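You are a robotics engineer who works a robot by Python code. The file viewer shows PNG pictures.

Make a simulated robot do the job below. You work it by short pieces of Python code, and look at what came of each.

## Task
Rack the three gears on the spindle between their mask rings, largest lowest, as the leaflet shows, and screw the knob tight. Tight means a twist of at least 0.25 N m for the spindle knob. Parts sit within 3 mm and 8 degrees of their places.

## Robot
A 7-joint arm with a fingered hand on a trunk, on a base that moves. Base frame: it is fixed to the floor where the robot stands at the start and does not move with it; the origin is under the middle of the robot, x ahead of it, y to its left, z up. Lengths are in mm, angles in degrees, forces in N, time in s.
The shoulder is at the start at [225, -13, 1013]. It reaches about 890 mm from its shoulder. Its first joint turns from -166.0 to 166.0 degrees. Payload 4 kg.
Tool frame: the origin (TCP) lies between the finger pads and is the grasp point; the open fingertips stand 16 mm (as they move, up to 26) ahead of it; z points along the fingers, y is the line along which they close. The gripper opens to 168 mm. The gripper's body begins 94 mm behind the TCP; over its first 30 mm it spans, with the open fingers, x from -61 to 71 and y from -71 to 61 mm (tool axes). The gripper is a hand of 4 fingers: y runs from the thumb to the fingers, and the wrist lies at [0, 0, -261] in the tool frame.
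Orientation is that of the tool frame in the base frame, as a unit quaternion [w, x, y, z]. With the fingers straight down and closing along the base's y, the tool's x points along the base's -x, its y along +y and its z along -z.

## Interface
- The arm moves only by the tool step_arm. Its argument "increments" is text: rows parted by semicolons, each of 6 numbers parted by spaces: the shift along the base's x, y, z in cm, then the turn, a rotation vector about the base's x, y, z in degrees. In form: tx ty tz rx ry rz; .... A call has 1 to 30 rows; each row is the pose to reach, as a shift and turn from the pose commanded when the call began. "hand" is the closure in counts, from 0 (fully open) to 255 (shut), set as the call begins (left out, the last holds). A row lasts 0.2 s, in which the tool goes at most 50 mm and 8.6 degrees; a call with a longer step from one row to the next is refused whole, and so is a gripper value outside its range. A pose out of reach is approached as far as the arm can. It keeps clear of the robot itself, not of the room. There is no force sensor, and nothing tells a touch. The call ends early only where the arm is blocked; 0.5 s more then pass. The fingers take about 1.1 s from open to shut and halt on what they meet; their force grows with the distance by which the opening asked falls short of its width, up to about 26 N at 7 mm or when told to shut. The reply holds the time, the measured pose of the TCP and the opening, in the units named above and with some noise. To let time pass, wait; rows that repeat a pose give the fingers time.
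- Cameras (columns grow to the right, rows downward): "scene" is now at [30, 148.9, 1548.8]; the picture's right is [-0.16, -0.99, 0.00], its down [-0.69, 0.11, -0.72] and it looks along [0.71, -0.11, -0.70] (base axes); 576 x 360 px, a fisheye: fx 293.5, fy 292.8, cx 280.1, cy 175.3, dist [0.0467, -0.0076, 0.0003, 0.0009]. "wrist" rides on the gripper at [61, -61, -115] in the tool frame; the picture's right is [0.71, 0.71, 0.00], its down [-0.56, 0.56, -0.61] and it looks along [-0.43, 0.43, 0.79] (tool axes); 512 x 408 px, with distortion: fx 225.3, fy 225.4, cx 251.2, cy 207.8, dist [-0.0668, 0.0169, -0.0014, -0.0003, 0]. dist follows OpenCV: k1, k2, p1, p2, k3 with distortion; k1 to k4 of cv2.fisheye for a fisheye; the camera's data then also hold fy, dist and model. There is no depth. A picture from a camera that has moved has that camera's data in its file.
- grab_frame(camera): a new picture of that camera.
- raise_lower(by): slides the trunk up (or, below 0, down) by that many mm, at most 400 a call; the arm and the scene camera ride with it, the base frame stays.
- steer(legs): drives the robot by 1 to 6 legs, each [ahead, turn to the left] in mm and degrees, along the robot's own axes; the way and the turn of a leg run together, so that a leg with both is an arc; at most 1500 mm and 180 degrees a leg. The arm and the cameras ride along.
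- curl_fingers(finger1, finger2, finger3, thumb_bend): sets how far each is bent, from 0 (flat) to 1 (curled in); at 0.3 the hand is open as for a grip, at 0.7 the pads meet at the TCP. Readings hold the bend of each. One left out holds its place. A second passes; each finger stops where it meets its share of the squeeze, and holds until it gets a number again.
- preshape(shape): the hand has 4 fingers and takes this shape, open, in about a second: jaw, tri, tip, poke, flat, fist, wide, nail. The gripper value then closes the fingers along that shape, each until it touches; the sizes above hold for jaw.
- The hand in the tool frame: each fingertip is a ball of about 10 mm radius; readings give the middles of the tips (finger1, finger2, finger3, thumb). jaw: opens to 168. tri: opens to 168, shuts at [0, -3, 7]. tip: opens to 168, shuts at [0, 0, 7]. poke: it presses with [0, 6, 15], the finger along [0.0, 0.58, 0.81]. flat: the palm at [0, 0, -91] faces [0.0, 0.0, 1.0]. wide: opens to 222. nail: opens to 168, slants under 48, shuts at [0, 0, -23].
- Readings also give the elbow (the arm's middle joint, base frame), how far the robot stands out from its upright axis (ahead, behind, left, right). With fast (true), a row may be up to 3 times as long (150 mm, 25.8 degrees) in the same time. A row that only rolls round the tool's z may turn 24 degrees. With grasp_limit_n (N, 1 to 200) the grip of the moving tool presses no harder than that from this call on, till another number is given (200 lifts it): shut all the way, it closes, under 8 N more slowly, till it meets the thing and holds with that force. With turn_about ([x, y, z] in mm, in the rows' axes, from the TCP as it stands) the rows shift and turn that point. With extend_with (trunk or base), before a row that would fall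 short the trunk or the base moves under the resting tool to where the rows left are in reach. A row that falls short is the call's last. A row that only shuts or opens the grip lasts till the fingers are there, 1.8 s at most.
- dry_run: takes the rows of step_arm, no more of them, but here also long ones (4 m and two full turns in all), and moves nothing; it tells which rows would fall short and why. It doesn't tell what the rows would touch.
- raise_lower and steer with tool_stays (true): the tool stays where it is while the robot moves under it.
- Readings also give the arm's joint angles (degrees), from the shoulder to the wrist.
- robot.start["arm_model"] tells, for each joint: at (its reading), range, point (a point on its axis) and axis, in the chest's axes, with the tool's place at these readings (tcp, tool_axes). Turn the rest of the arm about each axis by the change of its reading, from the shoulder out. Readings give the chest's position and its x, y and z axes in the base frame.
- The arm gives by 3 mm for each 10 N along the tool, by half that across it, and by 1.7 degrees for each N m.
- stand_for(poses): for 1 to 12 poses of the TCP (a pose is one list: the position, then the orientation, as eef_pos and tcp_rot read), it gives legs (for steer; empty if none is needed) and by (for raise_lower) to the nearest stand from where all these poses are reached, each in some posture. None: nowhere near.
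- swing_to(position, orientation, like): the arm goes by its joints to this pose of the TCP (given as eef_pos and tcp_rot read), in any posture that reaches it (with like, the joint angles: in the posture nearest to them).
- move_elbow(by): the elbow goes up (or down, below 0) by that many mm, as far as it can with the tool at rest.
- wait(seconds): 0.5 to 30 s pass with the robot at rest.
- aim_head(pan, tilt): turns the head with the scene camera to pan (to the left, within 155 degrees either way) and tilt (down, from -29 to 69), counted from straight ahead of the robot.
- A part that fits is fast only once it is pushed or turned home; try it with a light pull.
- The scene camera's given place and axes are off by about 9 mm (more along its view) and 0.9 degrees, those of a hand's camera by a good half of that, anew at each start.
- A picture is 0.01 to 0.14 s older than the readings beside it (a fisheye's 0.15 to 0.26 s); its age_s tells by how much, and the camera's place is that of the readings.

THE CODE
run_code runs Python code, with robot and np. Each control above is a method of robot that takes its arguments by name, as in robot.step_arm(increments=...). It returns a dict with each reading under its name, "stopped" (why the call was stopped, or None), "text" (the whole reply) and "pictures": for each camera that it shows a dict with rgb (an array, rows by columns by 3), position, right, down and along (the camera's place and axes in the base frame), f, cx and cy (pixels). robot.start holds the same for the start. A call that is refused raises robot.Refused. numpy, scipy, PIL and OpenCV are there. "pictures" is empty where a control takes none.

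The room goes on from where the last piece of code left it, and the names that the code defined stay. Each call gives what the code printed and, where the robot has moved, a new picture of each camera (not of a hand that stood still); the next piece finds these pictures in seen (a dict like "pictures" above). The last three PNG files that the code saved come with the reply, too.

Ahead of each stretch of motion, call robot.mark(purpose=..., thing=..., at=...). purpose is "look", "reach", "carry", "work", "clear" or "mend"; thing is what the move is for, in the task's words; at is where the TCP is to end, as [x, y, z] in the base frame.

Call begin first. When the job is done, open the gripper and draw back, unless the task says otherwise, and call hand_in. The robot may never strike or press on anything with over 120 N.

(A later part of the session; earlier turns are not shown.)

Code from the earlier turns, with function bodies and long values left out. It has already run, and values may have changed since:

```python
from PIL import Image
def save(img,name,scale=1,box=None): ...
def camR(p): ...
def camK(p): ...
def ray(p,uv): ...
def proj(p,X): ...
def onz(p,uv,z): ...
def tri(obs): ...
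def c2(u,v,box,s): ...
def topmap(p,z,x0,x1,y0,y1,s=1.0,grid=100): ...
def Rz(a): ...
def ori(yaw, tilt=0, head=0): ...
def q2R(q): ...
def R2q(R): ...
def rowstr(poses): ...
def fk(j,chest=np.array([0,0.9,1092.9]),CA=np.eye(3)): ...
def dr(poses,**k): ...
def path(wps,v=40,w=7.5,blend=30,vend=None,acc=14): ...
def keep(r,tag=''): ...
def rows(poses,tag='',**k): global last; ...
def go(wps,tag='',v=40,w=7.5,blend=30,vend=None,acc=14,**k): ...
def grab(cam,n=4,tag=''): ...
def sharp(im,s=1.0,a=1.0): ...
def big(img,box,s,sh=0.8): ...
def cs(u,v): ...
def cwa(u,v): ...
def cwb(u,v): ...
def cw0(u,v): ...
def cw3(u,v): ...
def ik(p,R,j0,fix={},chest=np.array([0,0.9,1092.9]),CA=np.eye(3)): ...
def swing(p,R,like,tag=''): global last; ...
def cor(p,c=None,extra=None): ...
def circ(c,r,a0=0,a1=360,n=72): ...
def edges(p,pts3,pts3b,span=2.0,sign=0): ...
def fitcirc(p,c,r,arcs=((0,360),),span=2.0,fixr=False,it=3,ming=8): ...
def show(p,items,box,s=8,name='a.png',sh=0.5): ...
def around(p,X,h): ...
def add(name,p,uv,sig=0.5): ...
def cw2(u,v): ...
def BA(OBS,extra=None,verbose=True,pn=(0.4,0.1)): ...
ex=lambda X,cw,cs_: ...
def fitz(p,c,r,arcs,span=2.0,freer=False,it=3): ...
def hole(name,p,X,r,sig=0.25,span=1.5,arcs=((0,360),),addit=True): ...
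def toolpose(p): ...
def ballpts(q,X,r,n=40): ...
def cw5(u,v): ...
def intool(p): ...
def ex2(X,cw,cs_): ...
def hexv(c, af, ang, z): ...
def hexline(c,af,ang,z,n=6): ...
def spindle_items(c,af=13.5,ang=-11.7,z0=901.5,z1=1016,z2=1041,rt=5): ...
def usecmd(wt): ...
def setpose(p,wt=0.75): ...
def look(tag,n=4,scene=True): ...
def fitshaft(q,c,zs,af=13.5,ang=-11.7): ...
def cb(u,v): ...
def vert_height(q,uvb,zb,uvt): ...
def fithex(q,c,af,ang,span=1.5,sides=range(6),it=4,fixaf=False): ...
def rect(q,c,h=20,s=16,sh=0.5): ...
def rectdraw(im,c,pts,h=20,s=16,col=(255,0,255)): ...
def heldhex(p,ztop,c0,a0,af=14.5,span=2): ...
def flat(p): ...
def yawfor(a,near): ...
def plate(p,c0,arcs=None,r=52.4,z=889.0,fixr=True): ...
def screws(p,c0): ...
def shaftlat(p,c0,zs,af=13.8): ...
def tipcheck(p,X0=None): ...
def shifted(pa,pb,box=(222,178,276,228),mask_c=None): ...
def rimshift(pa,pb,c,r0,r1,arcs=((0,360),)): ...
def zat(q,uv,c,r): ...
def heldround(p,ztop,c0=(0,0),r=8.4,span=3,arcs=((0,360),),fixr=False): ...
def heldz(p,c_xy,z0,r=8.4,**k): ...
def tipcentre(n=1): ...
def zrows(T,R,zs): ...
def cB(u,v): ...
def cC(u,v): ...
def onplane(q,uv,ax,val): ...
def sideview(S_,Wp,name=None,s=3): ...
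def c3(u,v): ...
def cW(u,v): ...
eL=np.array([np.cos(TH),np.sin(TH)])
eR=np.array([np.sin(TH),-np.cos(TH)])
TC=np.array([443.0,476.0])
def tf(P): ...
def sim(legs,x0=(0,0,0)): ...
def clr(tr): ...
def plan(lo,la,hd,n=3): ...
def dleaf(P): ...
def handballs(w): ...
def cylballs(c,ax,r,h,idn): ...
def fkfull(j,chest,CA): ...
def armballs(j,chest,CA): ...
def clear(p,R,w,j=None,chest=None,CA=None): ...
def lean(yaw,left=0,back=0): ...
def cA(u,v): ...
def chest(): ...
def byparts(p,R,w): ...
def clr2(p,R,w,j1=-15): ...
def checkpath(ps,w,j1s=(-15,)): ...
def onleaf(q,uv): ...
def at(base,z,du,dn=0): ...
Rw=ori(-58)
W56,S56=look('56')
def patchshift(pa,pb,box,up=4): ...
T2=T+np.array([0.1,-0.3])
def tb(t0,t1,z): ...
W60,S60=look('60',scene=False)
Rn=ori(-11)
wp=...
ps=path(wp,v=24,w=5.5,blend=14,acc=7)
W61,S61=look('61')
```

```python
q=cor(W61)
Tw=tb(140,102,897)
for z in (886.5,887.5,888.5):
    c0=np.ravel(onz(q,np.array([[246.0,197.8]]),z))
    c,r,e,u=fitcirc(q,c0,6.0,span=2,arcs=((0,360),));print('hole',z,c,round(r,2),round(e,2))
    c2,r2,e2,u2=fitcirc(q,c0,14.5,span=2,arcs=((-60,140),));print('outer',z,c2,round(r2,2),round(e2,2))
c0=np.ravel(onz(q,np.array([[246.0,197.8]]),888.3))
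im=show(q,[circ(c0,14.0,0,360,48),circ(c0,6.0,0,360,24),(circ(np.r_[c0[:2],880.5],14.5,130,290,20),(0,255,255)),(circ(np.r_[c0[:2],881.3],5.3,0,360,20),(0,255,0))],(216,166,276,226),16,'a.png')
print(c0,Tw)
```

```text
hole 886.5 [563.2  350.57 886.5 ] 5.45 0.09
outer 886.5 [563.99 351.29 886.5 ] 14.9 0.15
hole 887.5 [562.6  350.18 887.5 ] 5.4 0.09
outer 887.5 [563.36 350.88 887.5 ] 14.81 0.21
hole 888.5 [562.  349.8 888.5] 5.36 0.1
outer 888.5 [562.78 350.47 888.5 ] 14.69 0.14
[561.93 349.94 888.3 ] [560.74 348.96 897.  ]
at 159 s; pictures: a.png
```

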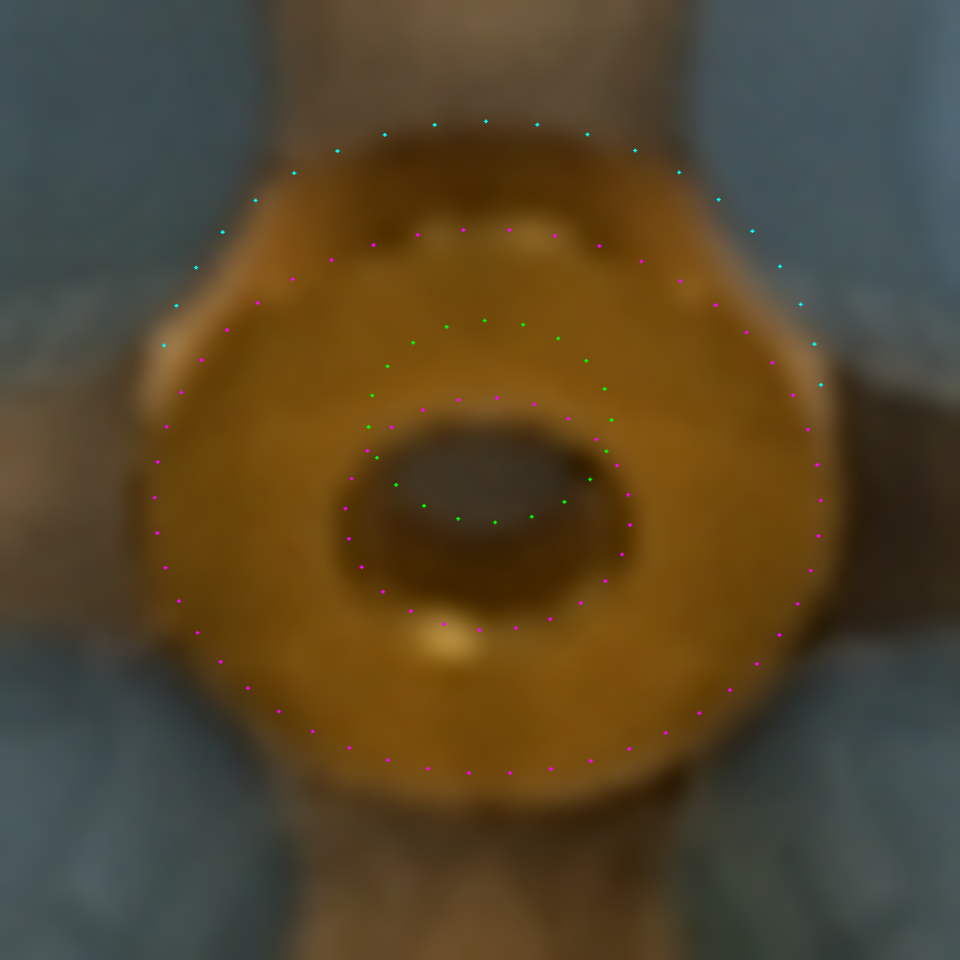

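```python
cW=np.array([562.5,350.2])
robot.mark(purpose='reach',thing='brass washer',at=[562.5,350.2,892])
r=rows([(np.array([561.3,349.4,903.]),Rn),(np.array([562.2,350.0,912.]),Rn),(np.array([562.5,350.2,916.]),Rn)],'wup',hand=190)
r=robot.preshape(shape='nail');last=r;print(r['text'])
```

```text
wup t 160.0 n 3 pos [562.7, 349.0, 916.8] err [ 0.2 -1.2  0.8] [ 0.23 -0.02  0.09] w 42.8 stopped None
   j [17.9, -84.3, 11.3, 119.3, -0.2, 49.3, -23.6] tips [[30.6, 0.1, 7.3], [0.4, 31.3, 6.9], [-30.2, -0.3, 5.7], [0.1, -31.3, 6.7]] chest [172.9, 171.0, 1086.2]
time: 160.9
eef_pos: [562.7, 348.9, 916.5]
tcp_rot: [-0.001, 0.095, 0.995, 0.001]
width: 166.7
shape: nail
bend: [0.13, 0.31, 0.13, 0.3]
fingertips: [[114.8, -0.2, -5.2], [-0.3, 92.2, 7.9], [-114.9, 0.6, -5.4], [-0.4, -93.4, 7.7]]
joint angles: [17.9, -84.3, 11.4, 119.3, -0.2, 49.2, -23.6]
elbow: [425.2, 150.2, 1337.0]
trunk travel left (down, up): [-573.0, 17.0]
robot x, y, heading: [175.0, 172.1, -10.9]
stands out: [477.0, 256.0, 353.0, 267.0]
chest position: [172.9, 171.0, 1086.2]
chest axes: [[0.9816, -0.1908, 0.0], [0.1908, 0.9816, -0.0001], [0.0, 0.0001, 1.0]]
head pan, tilt: [-9.0, 62.0]
at 161 s; pictures: scene, wrist
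```

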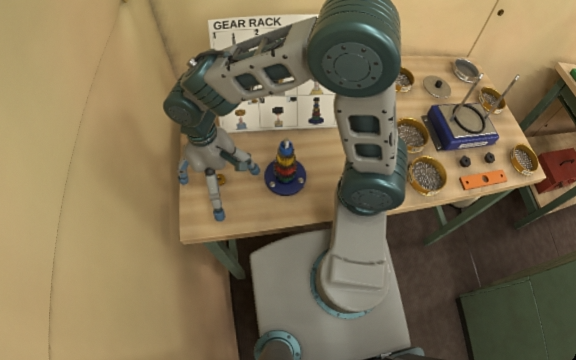

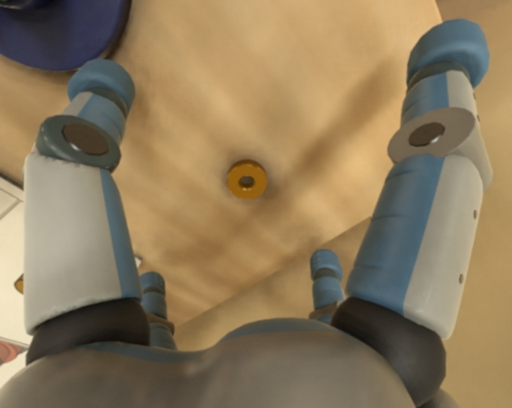

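```python
r=rows(zrows(cW,Rn,[915,913,910,907,905]),'wnail',hand=194,grasp_limit_n=5)
print(last['bend'])
W62,S62=look('62')
Image.fromarray(big(W62['rgb'],(166,120,326,270),6,0.5)).save('a.png')
Image.fromarray(big(S62['rgb'],(170,120,290,230),8,0.5)).save('s.png')
```

```text
wnail t 162.4 n 5 pos [561.6, 349.4, 904.2] err [-0.9 -0.8 -0.8] [0.13 0.1  0.09] w 67.6 stopped None
   j [17.9, -84.2, 12.8, 119.9, -0.1, 47.1, -23.6] tips [[124.6, 0.8, -12.7], [0.1, 47.8, 4.9], [-123.4, -0.5, -12.9], [-0.5, -40.7, -3.2]] chest [172.9, 171.0, 1086.2]
[0.04, 0.52, 0.04, 0.46]
at 163 s; pictures: scene, wrist, a.png, s.png
```

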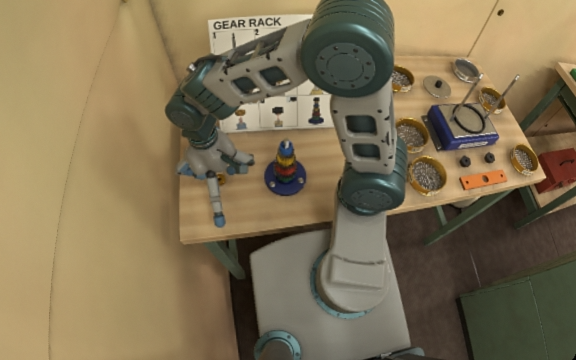

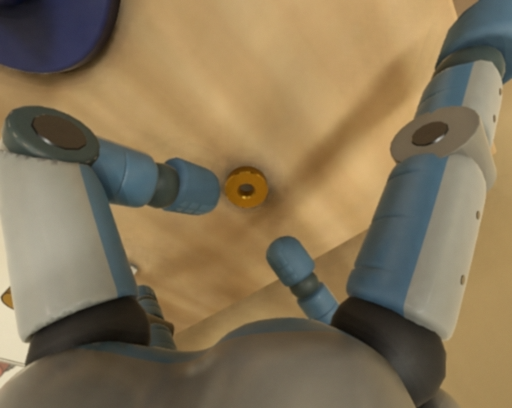

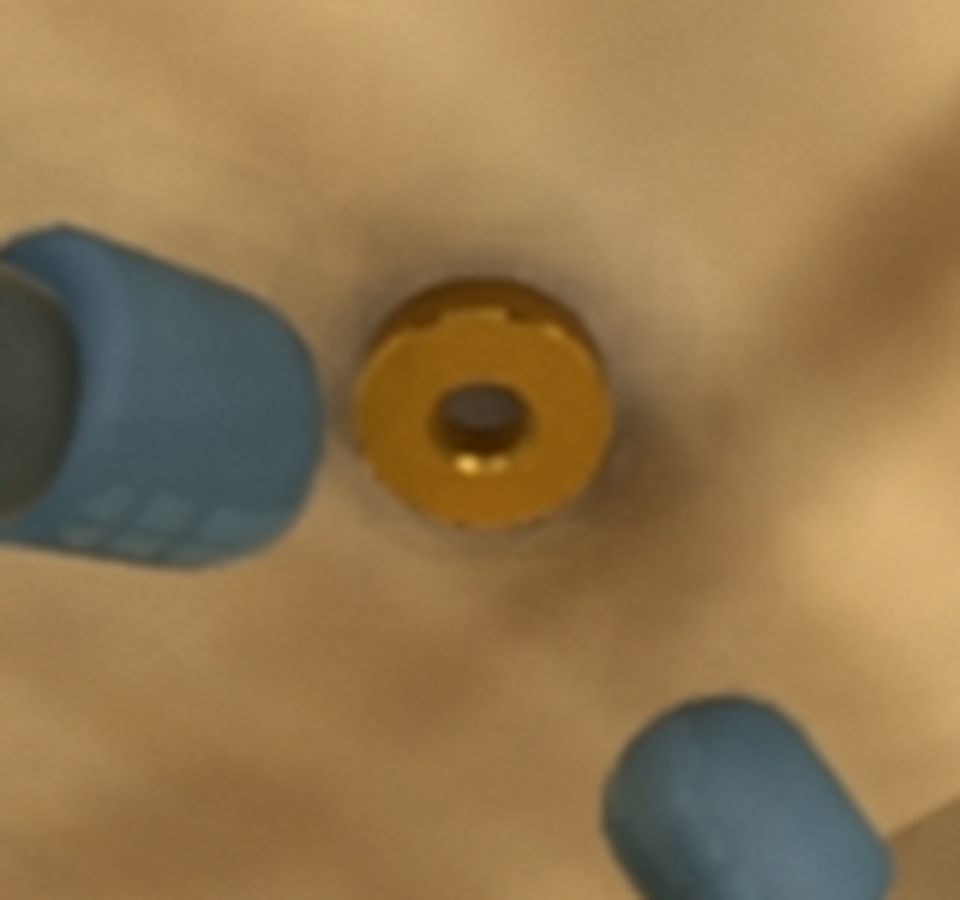

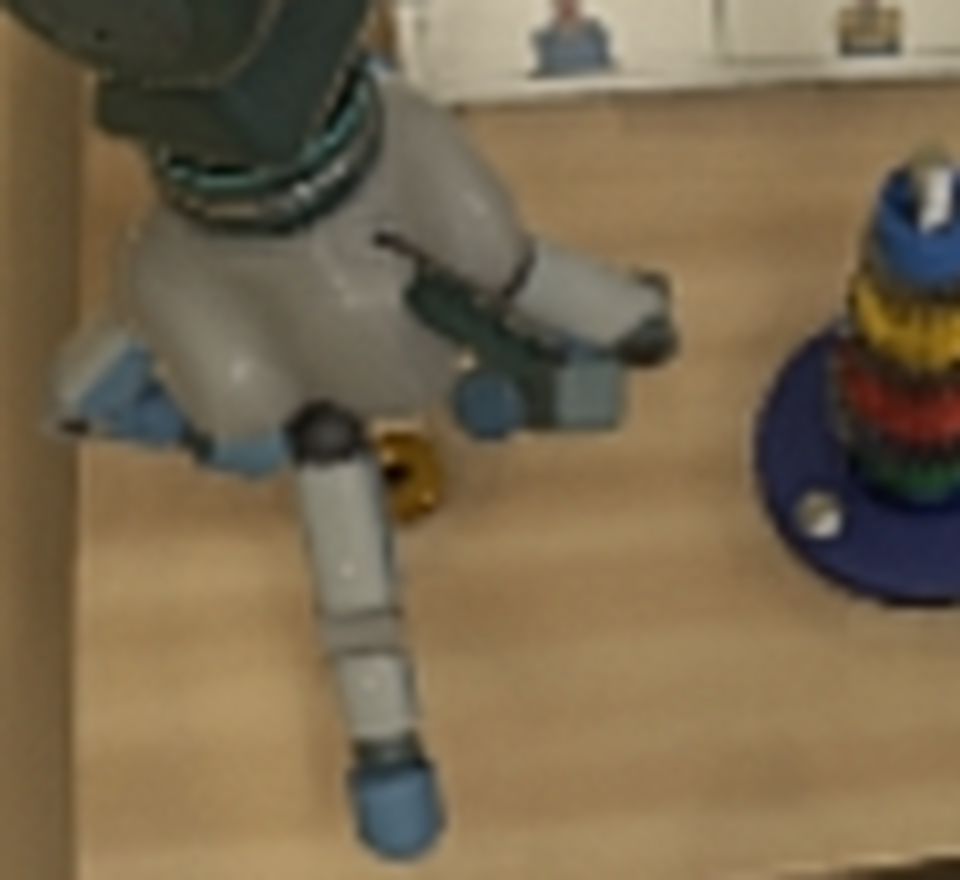

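```python
r=robot.grab_frame(camera='wrist');print(r['text'])
r=robot.dry_run(increments='0 0 0 0 0 0');print(r['text'])
```

```text
taken
every row is in reach
fingertips at the last pose, as now bent (base frame): [[441.0, 373.0, 918.0], [569.0, 381.0, 926.0], [685.0, 326.0, 918.0], [557.0, 319.0, 928.0]]
at 163 s; pictures: scene, wrist
```

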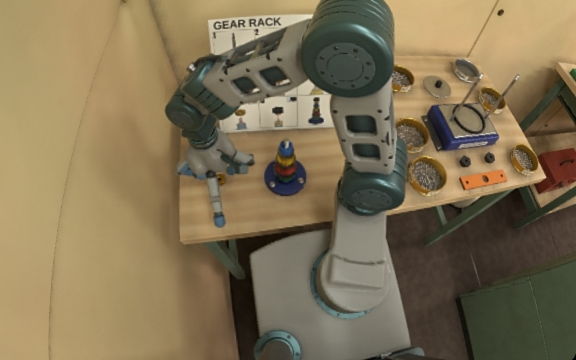

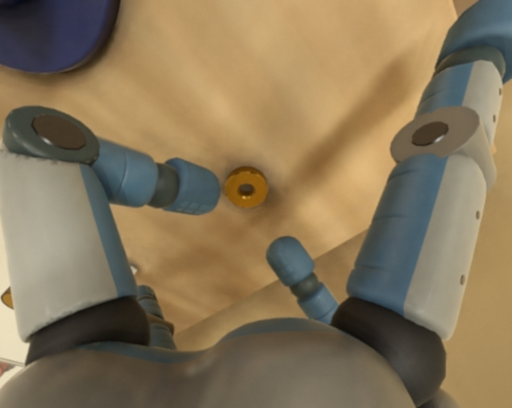

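```python
r=rows(zrows(cW,Rn,[897,890,885,882,880]),'wnail2')
print(last['bend'])
W63,S63=look('63')
Image.fromarray(big(W63['rgb'],(166,120,326,270),6,0.5)).save('a.png')
Image.fromarray(big(S63['rgb'],(170,130,290,240),8,0.5)).save('s.png')
```

```text
wnail2 t 164.2 n 5 pos [561.9, 348.3, 880.9] err [-0.6 -1.9  0.9] [0.13 0.1  0.09] w 40.4 stopped None
   j [17.7, -84.1, 16.2, 121.3, -0.1, 42.4, -23.6] tips [[124.6, 0.8, -12.7], [0.1, 30.3, -22.9], [-123.4, -0.5, -12.9], [-0.7, -30.1, -22.6]] chest [172.8, 171.0, 1086.2]
[0.04, 0.66, 0.04, 0.45]
at 164 s; pictures: scene, wrist, a.png, s.png
```

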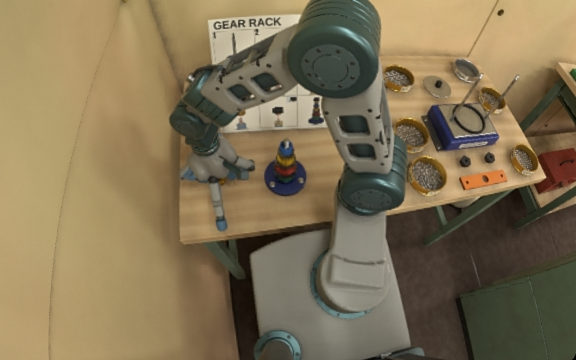

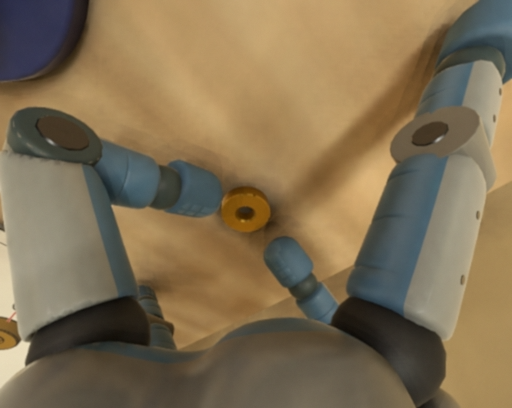

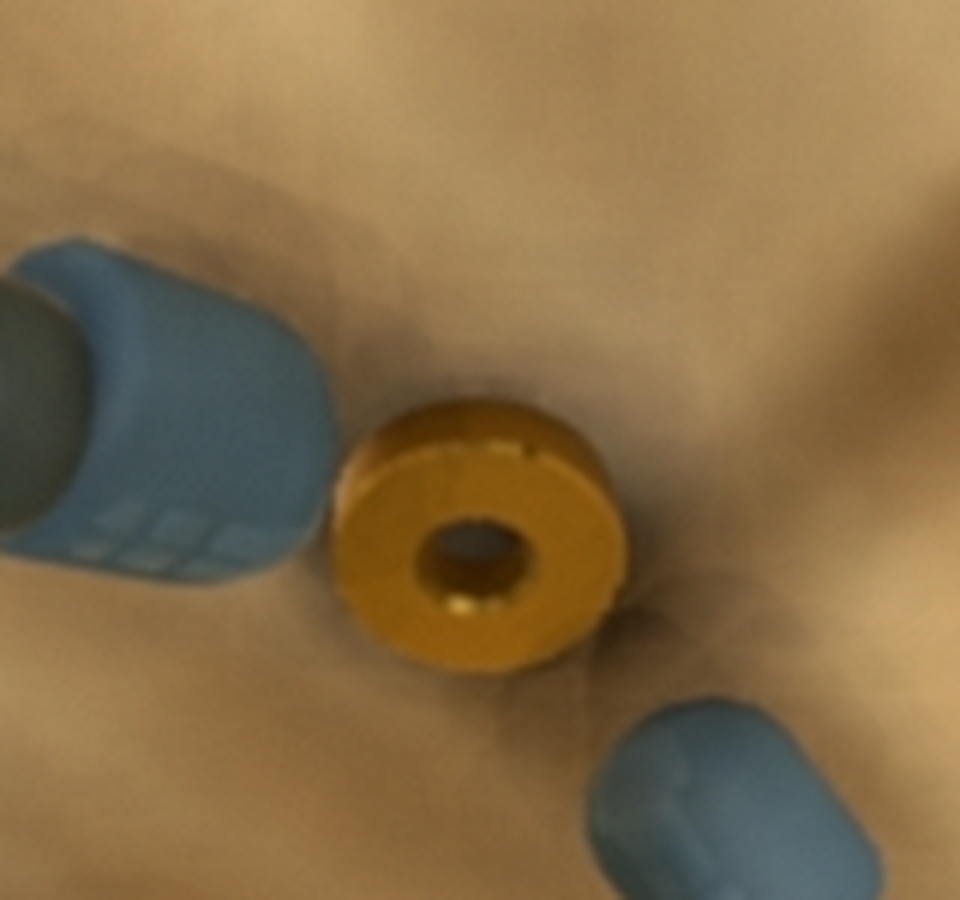

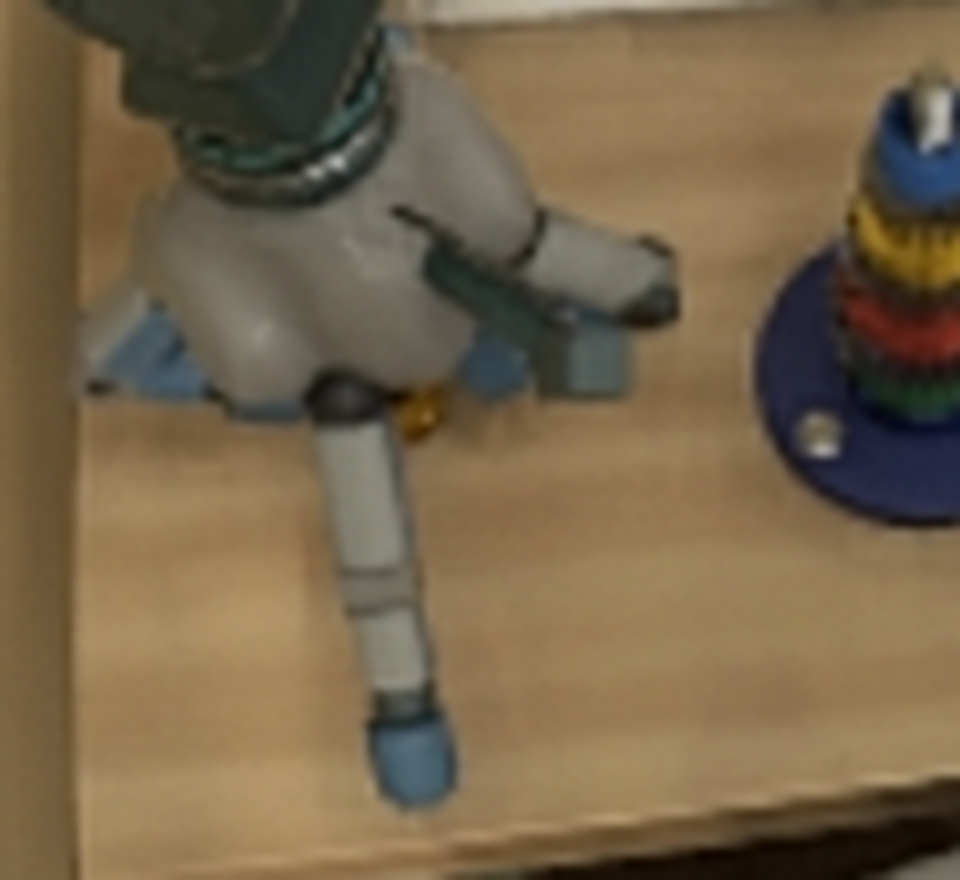

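```python
q=cor(W63);c,r_,e,u=fitcirc(q,np.r_[cW,887.6],5.4,span=2);print(c,r_,e)
r=rows(zrows(cW,Rn,[877,875,873]),'wnail3')
print(last['bend'])
W64,S64=look('64')
print(patchshift(W63,W64,(232,195,262,225)), patchshift(W63,W64,(470,0,510,40)))
q=cor(W63);print('expected for 7 mm',proj(q,np.r_[cW,894.6])-proj(q,np.r_[cW,887.6]))
Image.fromarray(big(W64['rgb'],(166,130,326,280),6,0.5)).save('a.png')
```

```text
[563.15 350.56 887.6 ] 5.416158004557005 0.09505540081945574
wnail3 t 165.0 n 3 pos [562.4, 348.5, 873.6] err [-0.1 -1.7  0.6] [ 0.23 -0.02  0.09] w 40.4 stopped None
   j [17.8, -84.0, 17.2, 121.6, -0.1, 41.1, -23.7] tips [[125.1, 0.1, -13.5], [0.1, 30.3, -22.9], [-125.7, 0.6, -14.0], [-0.7, -30.1, -22.6]] chest [172.7, 170.9, 1086.3]
[0.02, 0.66, 0.01, 0.45]
(array([1.44, 6.24]), np.float64(0.972)) (array([0.01, 0.  ]), np.float64(0.925))
expected for 7 mm [-0.2   7.51]
at 165 s; pictures: scene, wrist, a.png
```

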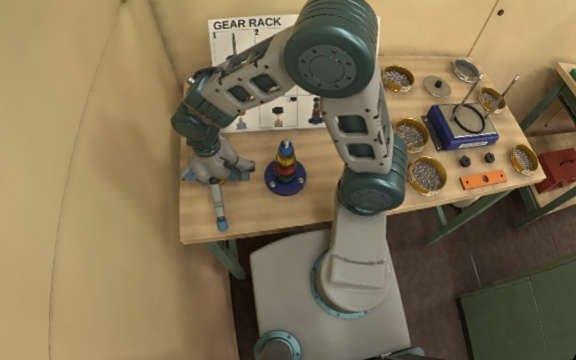

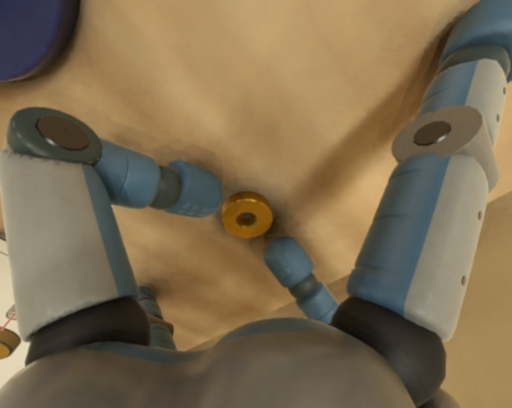

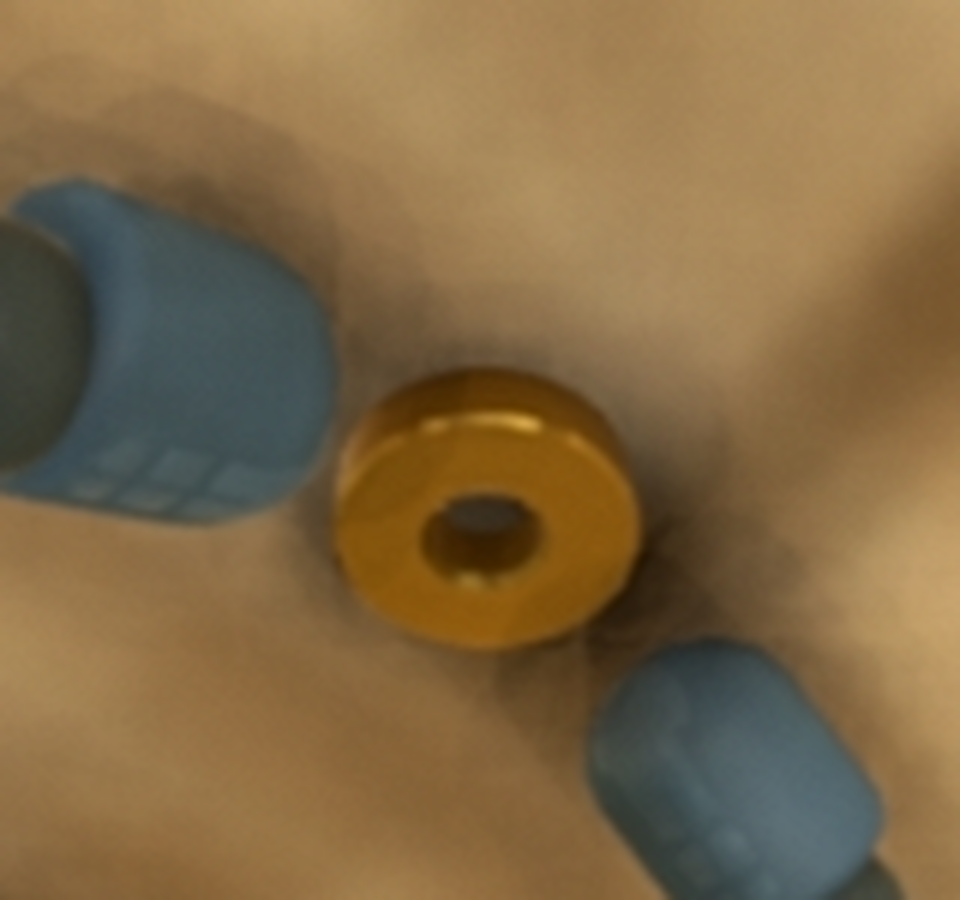

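```python
def washer_tool(W,zt,c0=(0,0),r=5.4,span=2.5):
    c,rr,e,u,q=heldround(W,zt,c0,r,span=span);return c,rr,e
# flat(): tool at origin, R0 axes; top of washer relative to TCP
for W,zt in ((W63,887.6-880.5),(W64,887.6-874.2)):
    print(washer_tool(W,zt))
r=rows(zrows(cW+np.array([0.3,0.3]),Rn,[870.5,868.5,867]),'wnail4')
print(last['bend'])
W65,S65=look('65')
print(patchshift(W64,W65,(232,200,262,230)))
q=cor(W64);print('expected for 6 mm',proj(q,np.r_[cW,893.6])-proj(q,np.r_[cW,887.6]))
for k,b in {'thumb':(190,160,222,215),'f2':(262,235,300,275)}.items():print(k,patchshift(W64,W65,b))
Image.fromarray(big(W65['rgb'],(166,130,326,280),6,0.5)).save('a.png')
```

```text
(array([1.08, 0.7 , 7.1 ]), np.float64(5.421137382402356), np.float64(0.09548415178131231))
(array([-0.14,  1.08, 13.4 ]), np.float64(5.358158467140386), np.float64(0.08537779528378753))
wnail4 t 166.0 n 3 pos [562.8, 349.8, 870.5] err [ 0.  -0.7  3.5] [0.36 0.2  0.1 ] w 40.4 stopped None
   j [17.7, -83.8, 17.7, 121.5, -0.4, 40.6, -23.7] tips [[126.0, 0.3, -14.1], [0.1, 30.3, -22.9], [-127.8, 0.5, -15.5], [-0.7, -30.1, -22.6]] chest [170.8, 169.8, 1086.8]
[0.0, 0.66, 0.0, 0.45]
(array([-1.44,  2.72]), np.float64(0.966))
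expected for 6 mm [-0.17  6.85]
thumb (array([-0.46, -1.29]), np.float64(0.937))
f2 (array([-0.01,  0.26]), np.float64(0.988))
at 166 s; pictures: scene, wrist, a.png
```

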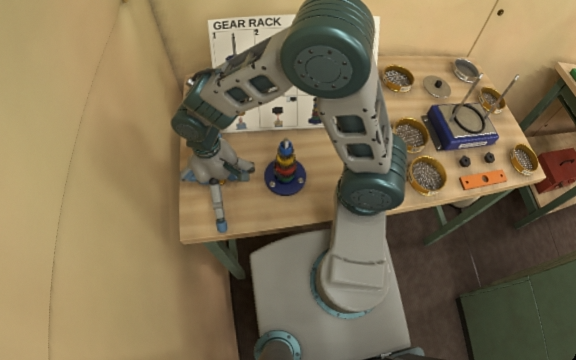

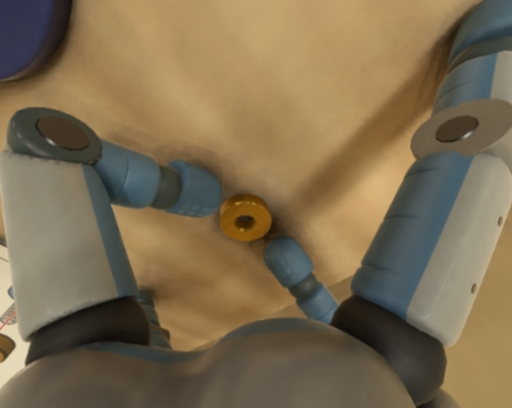

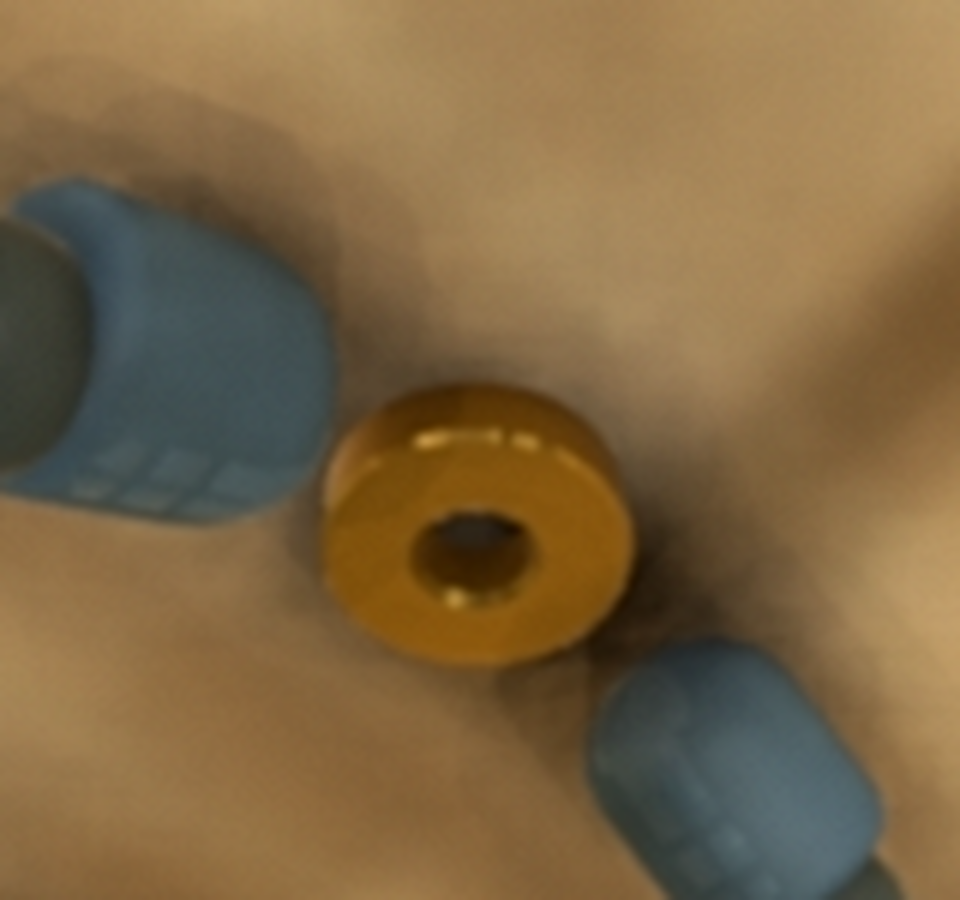

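```python
print(washer_tool(W65,887.6-871))
r=rows(zrows(cW+np.array([0.3,0.3]),Rn,[866.3]*3),'wpinch',hand=255,grasp_limit_n=5)
W66,S66=look('66',scene=False)
print(robot.dry_run(increments='0 0 0 0 0 0')['text'])
print(patchshift(W65,W66,(236,210,256,230)))
Image.fromarray(big(W66['rgb'],(186,150,306,270),8,0.5)).save('a.png')
```

```text
(array([ 0.22,  0.04, 16.6 ]), np.float64(5.291074692548878), np.float64(0.09935695805584999))
wpinch t 167.7 n 3 pos [563.5, 349.9, 870.4] err [ 0.7 -0.6  4.1] [ 0.33 -0.15  0.09] w 23.0 stopped None
   j [17.6, -83.9, 17.7, 121.5, -0.1, 40.5, -23.7] tips [[127.3, 0.2, -15.4], [0.5, 19.6, -25.7], [-127.4, -0.4, -16.4], [-0.1, -20.5, -24.8]] chest [170.8, 169.8, 1086.8]
every row is in reach
fingertips at the last pose, as now bent (base frame): [[438.0, 374.0, 882.0], [567.0, 370.0, 891.0], [688.0, 326.0, 882.0], [559.0, 330.0, 891.0]]
(array([ 0.63, -1.24]), np.float64(0.924))
at 168 s; pictures: scene, wrist, a.png
```

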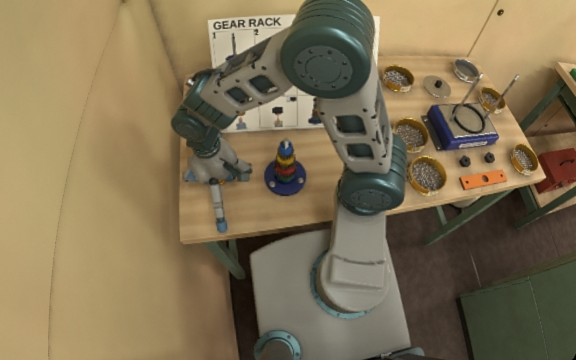

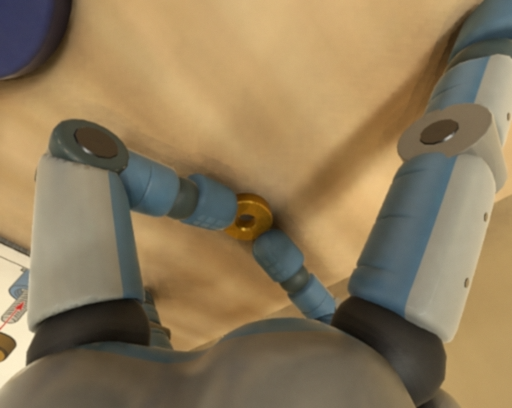

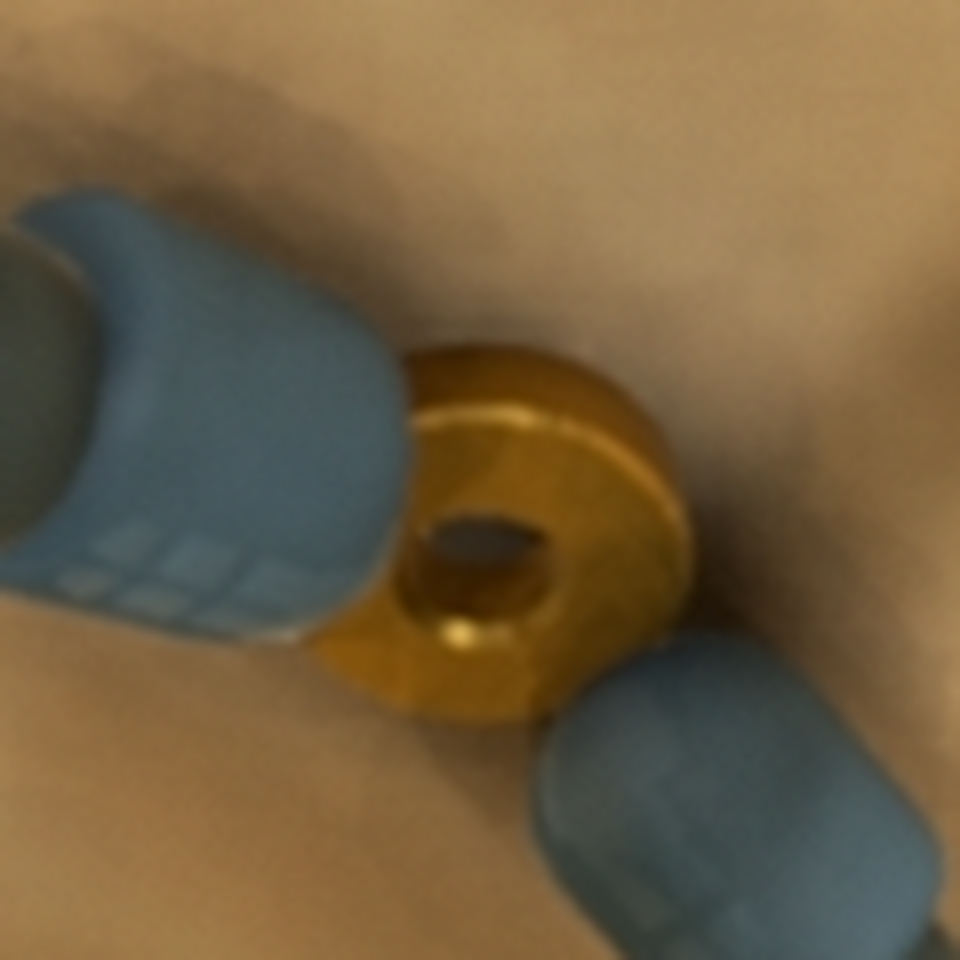

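```python
robot.mark(purpose='carry',thing='brass washer',at=[518.4,192.9,1045])
r=rows(zrows(cW+np.array([0.3,0.3]),Rn,[872,878,884]),'wlift2')
W67,S67=look('67',scene=False)
print(patchshift(W66,W67,(240,208,266,230)))
Image.fromarray(big(W67['rgb'],(186,150,306,270),8,0.5)).save('a.png')
```

```text
wlift2 t 168.8 n 3 pos [563.3, 350.3, 884.3] err [ 0.5 -0.2  0.3] [ 0.23 -0.02  0.09] w 22.2 stopped None
   j [17.4, -83.9, 15.6, 121.3, -0.2, 43.0, -23.5] tips [[113.7, 1.0, -4.3], [0.5, 19.6, -25.7], [-112.7, -0.5, -5.8], [0.2, -19.0, -24.0]] chest [171.8, 170.0, 1086.8]
(array([-0.25, -1.51]), np.float64(0.935))
at 169 s; pictures: scene, wrist, a.png
```

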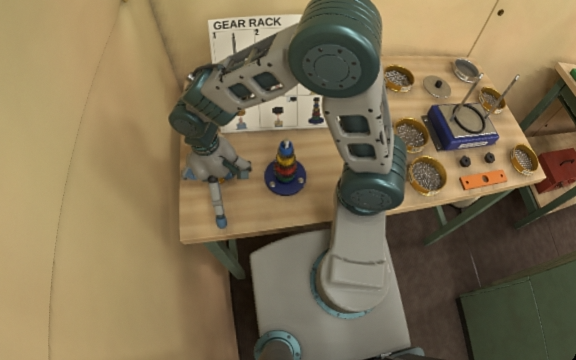

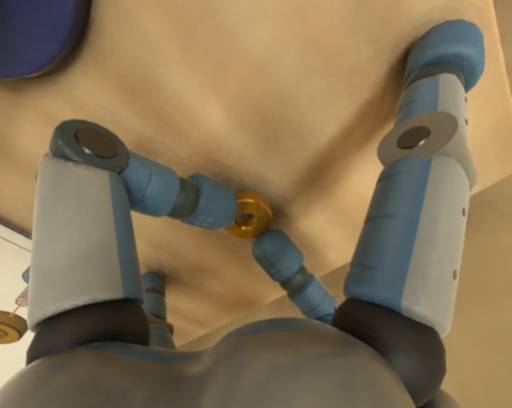

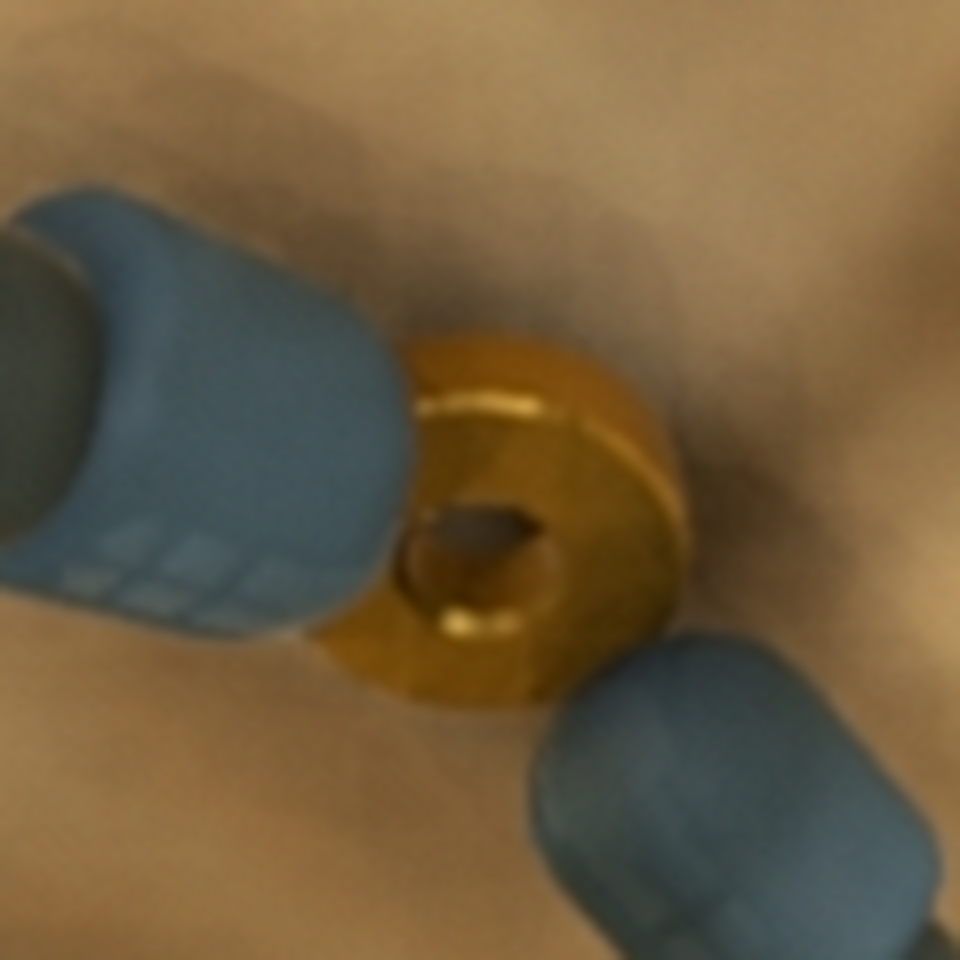

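```python
import time
time.sleep(1.5)
W68,_=look('68',n=6,scene=False)
print(patchshift(W67,W68,(240,208,266,230)))
print(robot.dry_run(increments='0 0 0 0 0 0')['text'])
for zt in (14,15,16,17):
    print(zt,washer_tool(W68,zt))
for zt in (16.6,17.2):
    print('W66',zt,washer_tool(W66,zt))
print(W68.keys())
Image.fromarray(np.hstack([big(W[ 'rgb'],(216,185,280,249),10,0.5) for W in (W65,W68)])).save('a.png')
```

```text
(array([-0.01,  0.  ]), np.float64(1.0))
every row is in reach
fingertips at the last pose, as now bent (base frame): [[451.0, 371.0, 888.0], [567.0, 370.0, 909.0], [674.0, 329.0, 889.0], [559.0, 331.0, 908.0]]
14 (array([ 0.76,  0.3 , 14.  ]), np.float64(5.7868159146570735), np.float64(0.3527368462138858))
15 (array([-0.36,  0.34, 15.  ]), np.float64(5.408642091377831), np.float64(0.16004259939562848))
16 (array([ 0.  ,  0.37, 16.  ]), np.float64(6.3954846752071), np.float64(0.0971769005689107))
17 (array([-0.63, -0.23, 17.  ]), np.float64(6.327030807054407), np.float64(0.09687232617338015))
W66 16.6 (array([-0.65,  0.1 , 16.6 ]), np.float64(5.235726397422095), np.float64(0.08081720932719527))
W66 17.2 (array([-1.03, -0.27, 17.2 ]), np.float64(5.201268904966002), np.float64(0.07720568169056463))
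dict_keys(['position', 'right', 'down', 'along', 'f', 'cx', 'cy', 'fy', 'dist', 'model', 'age_s', 'rgb', 'cmd', 'read', 'rep'])
at 169 s; pictures: scene, wrist, a.png
```

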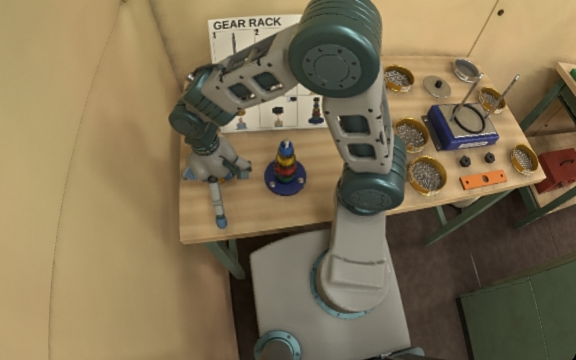

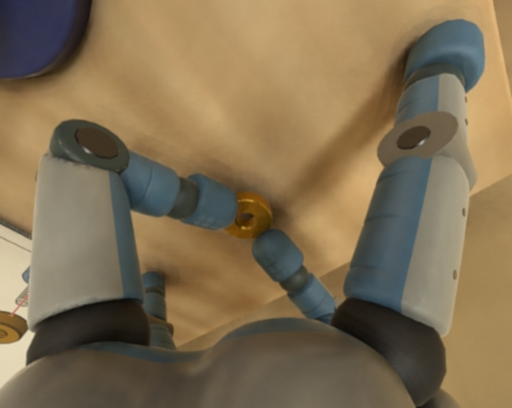

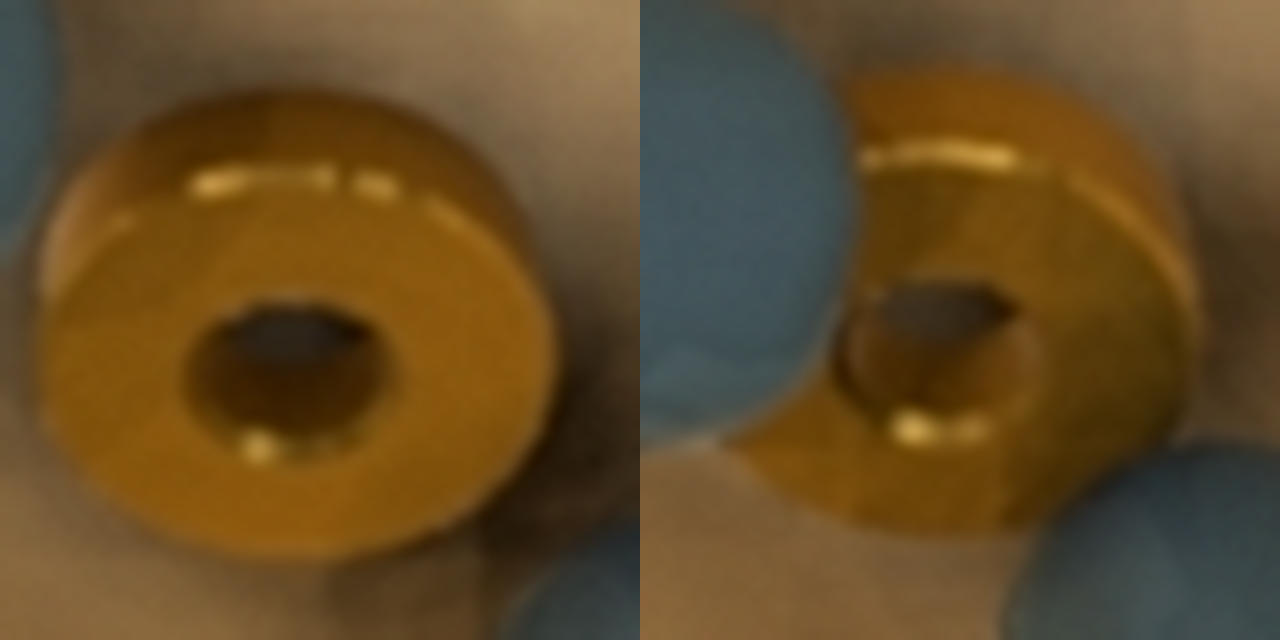

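```python
r=rows(zrows(cW+np.array([0.3,0.3]),Rn,[891,899,907]),'wlift3')
print(last['bend'])
W69,S69=look('69',scene=False)
print(patchshift(W68,W69,(240,208,266,230)))
print(robot.dry_run(increments='0 0 0 0 0 0')['text'])
Image.fromarray(big(W69['rgb'],(186,150,306,270),8,0.5)).save('a.png')
```

```text
wlift3 t 169.9 n 3 pos [563.4, 348.9, 906.3] err [ 0.6 -1.6 -0.7] [0.13 0.1  0.09] w 19.5 stopped None
   j [17.3, -83.5, 12.2, 120.2, -0.2, 47.4, -23.8] tips [[102.2, 0.0, 3.4], [0.4, 19.7, -24.0], [-102.6, -0.2, 2.3], [0.1, -19.5, -23.5]] chest [171.8, 169.9, 1086.9]
[0.23, 0.73, 0.23, 0.51]
(array([ 0.1 , -0.62]), np.float64(0.629))
every row is in reach
fingertips at the last pose, as now bent (base frame): [[463.0, 369.0, 904.0], [567.0, 370.0, 931.0], [664.0, 331.0, 905.0], [559.0, 331.0, 930.0]]
at 170 s; pictures: scene, wrist, a.png
```

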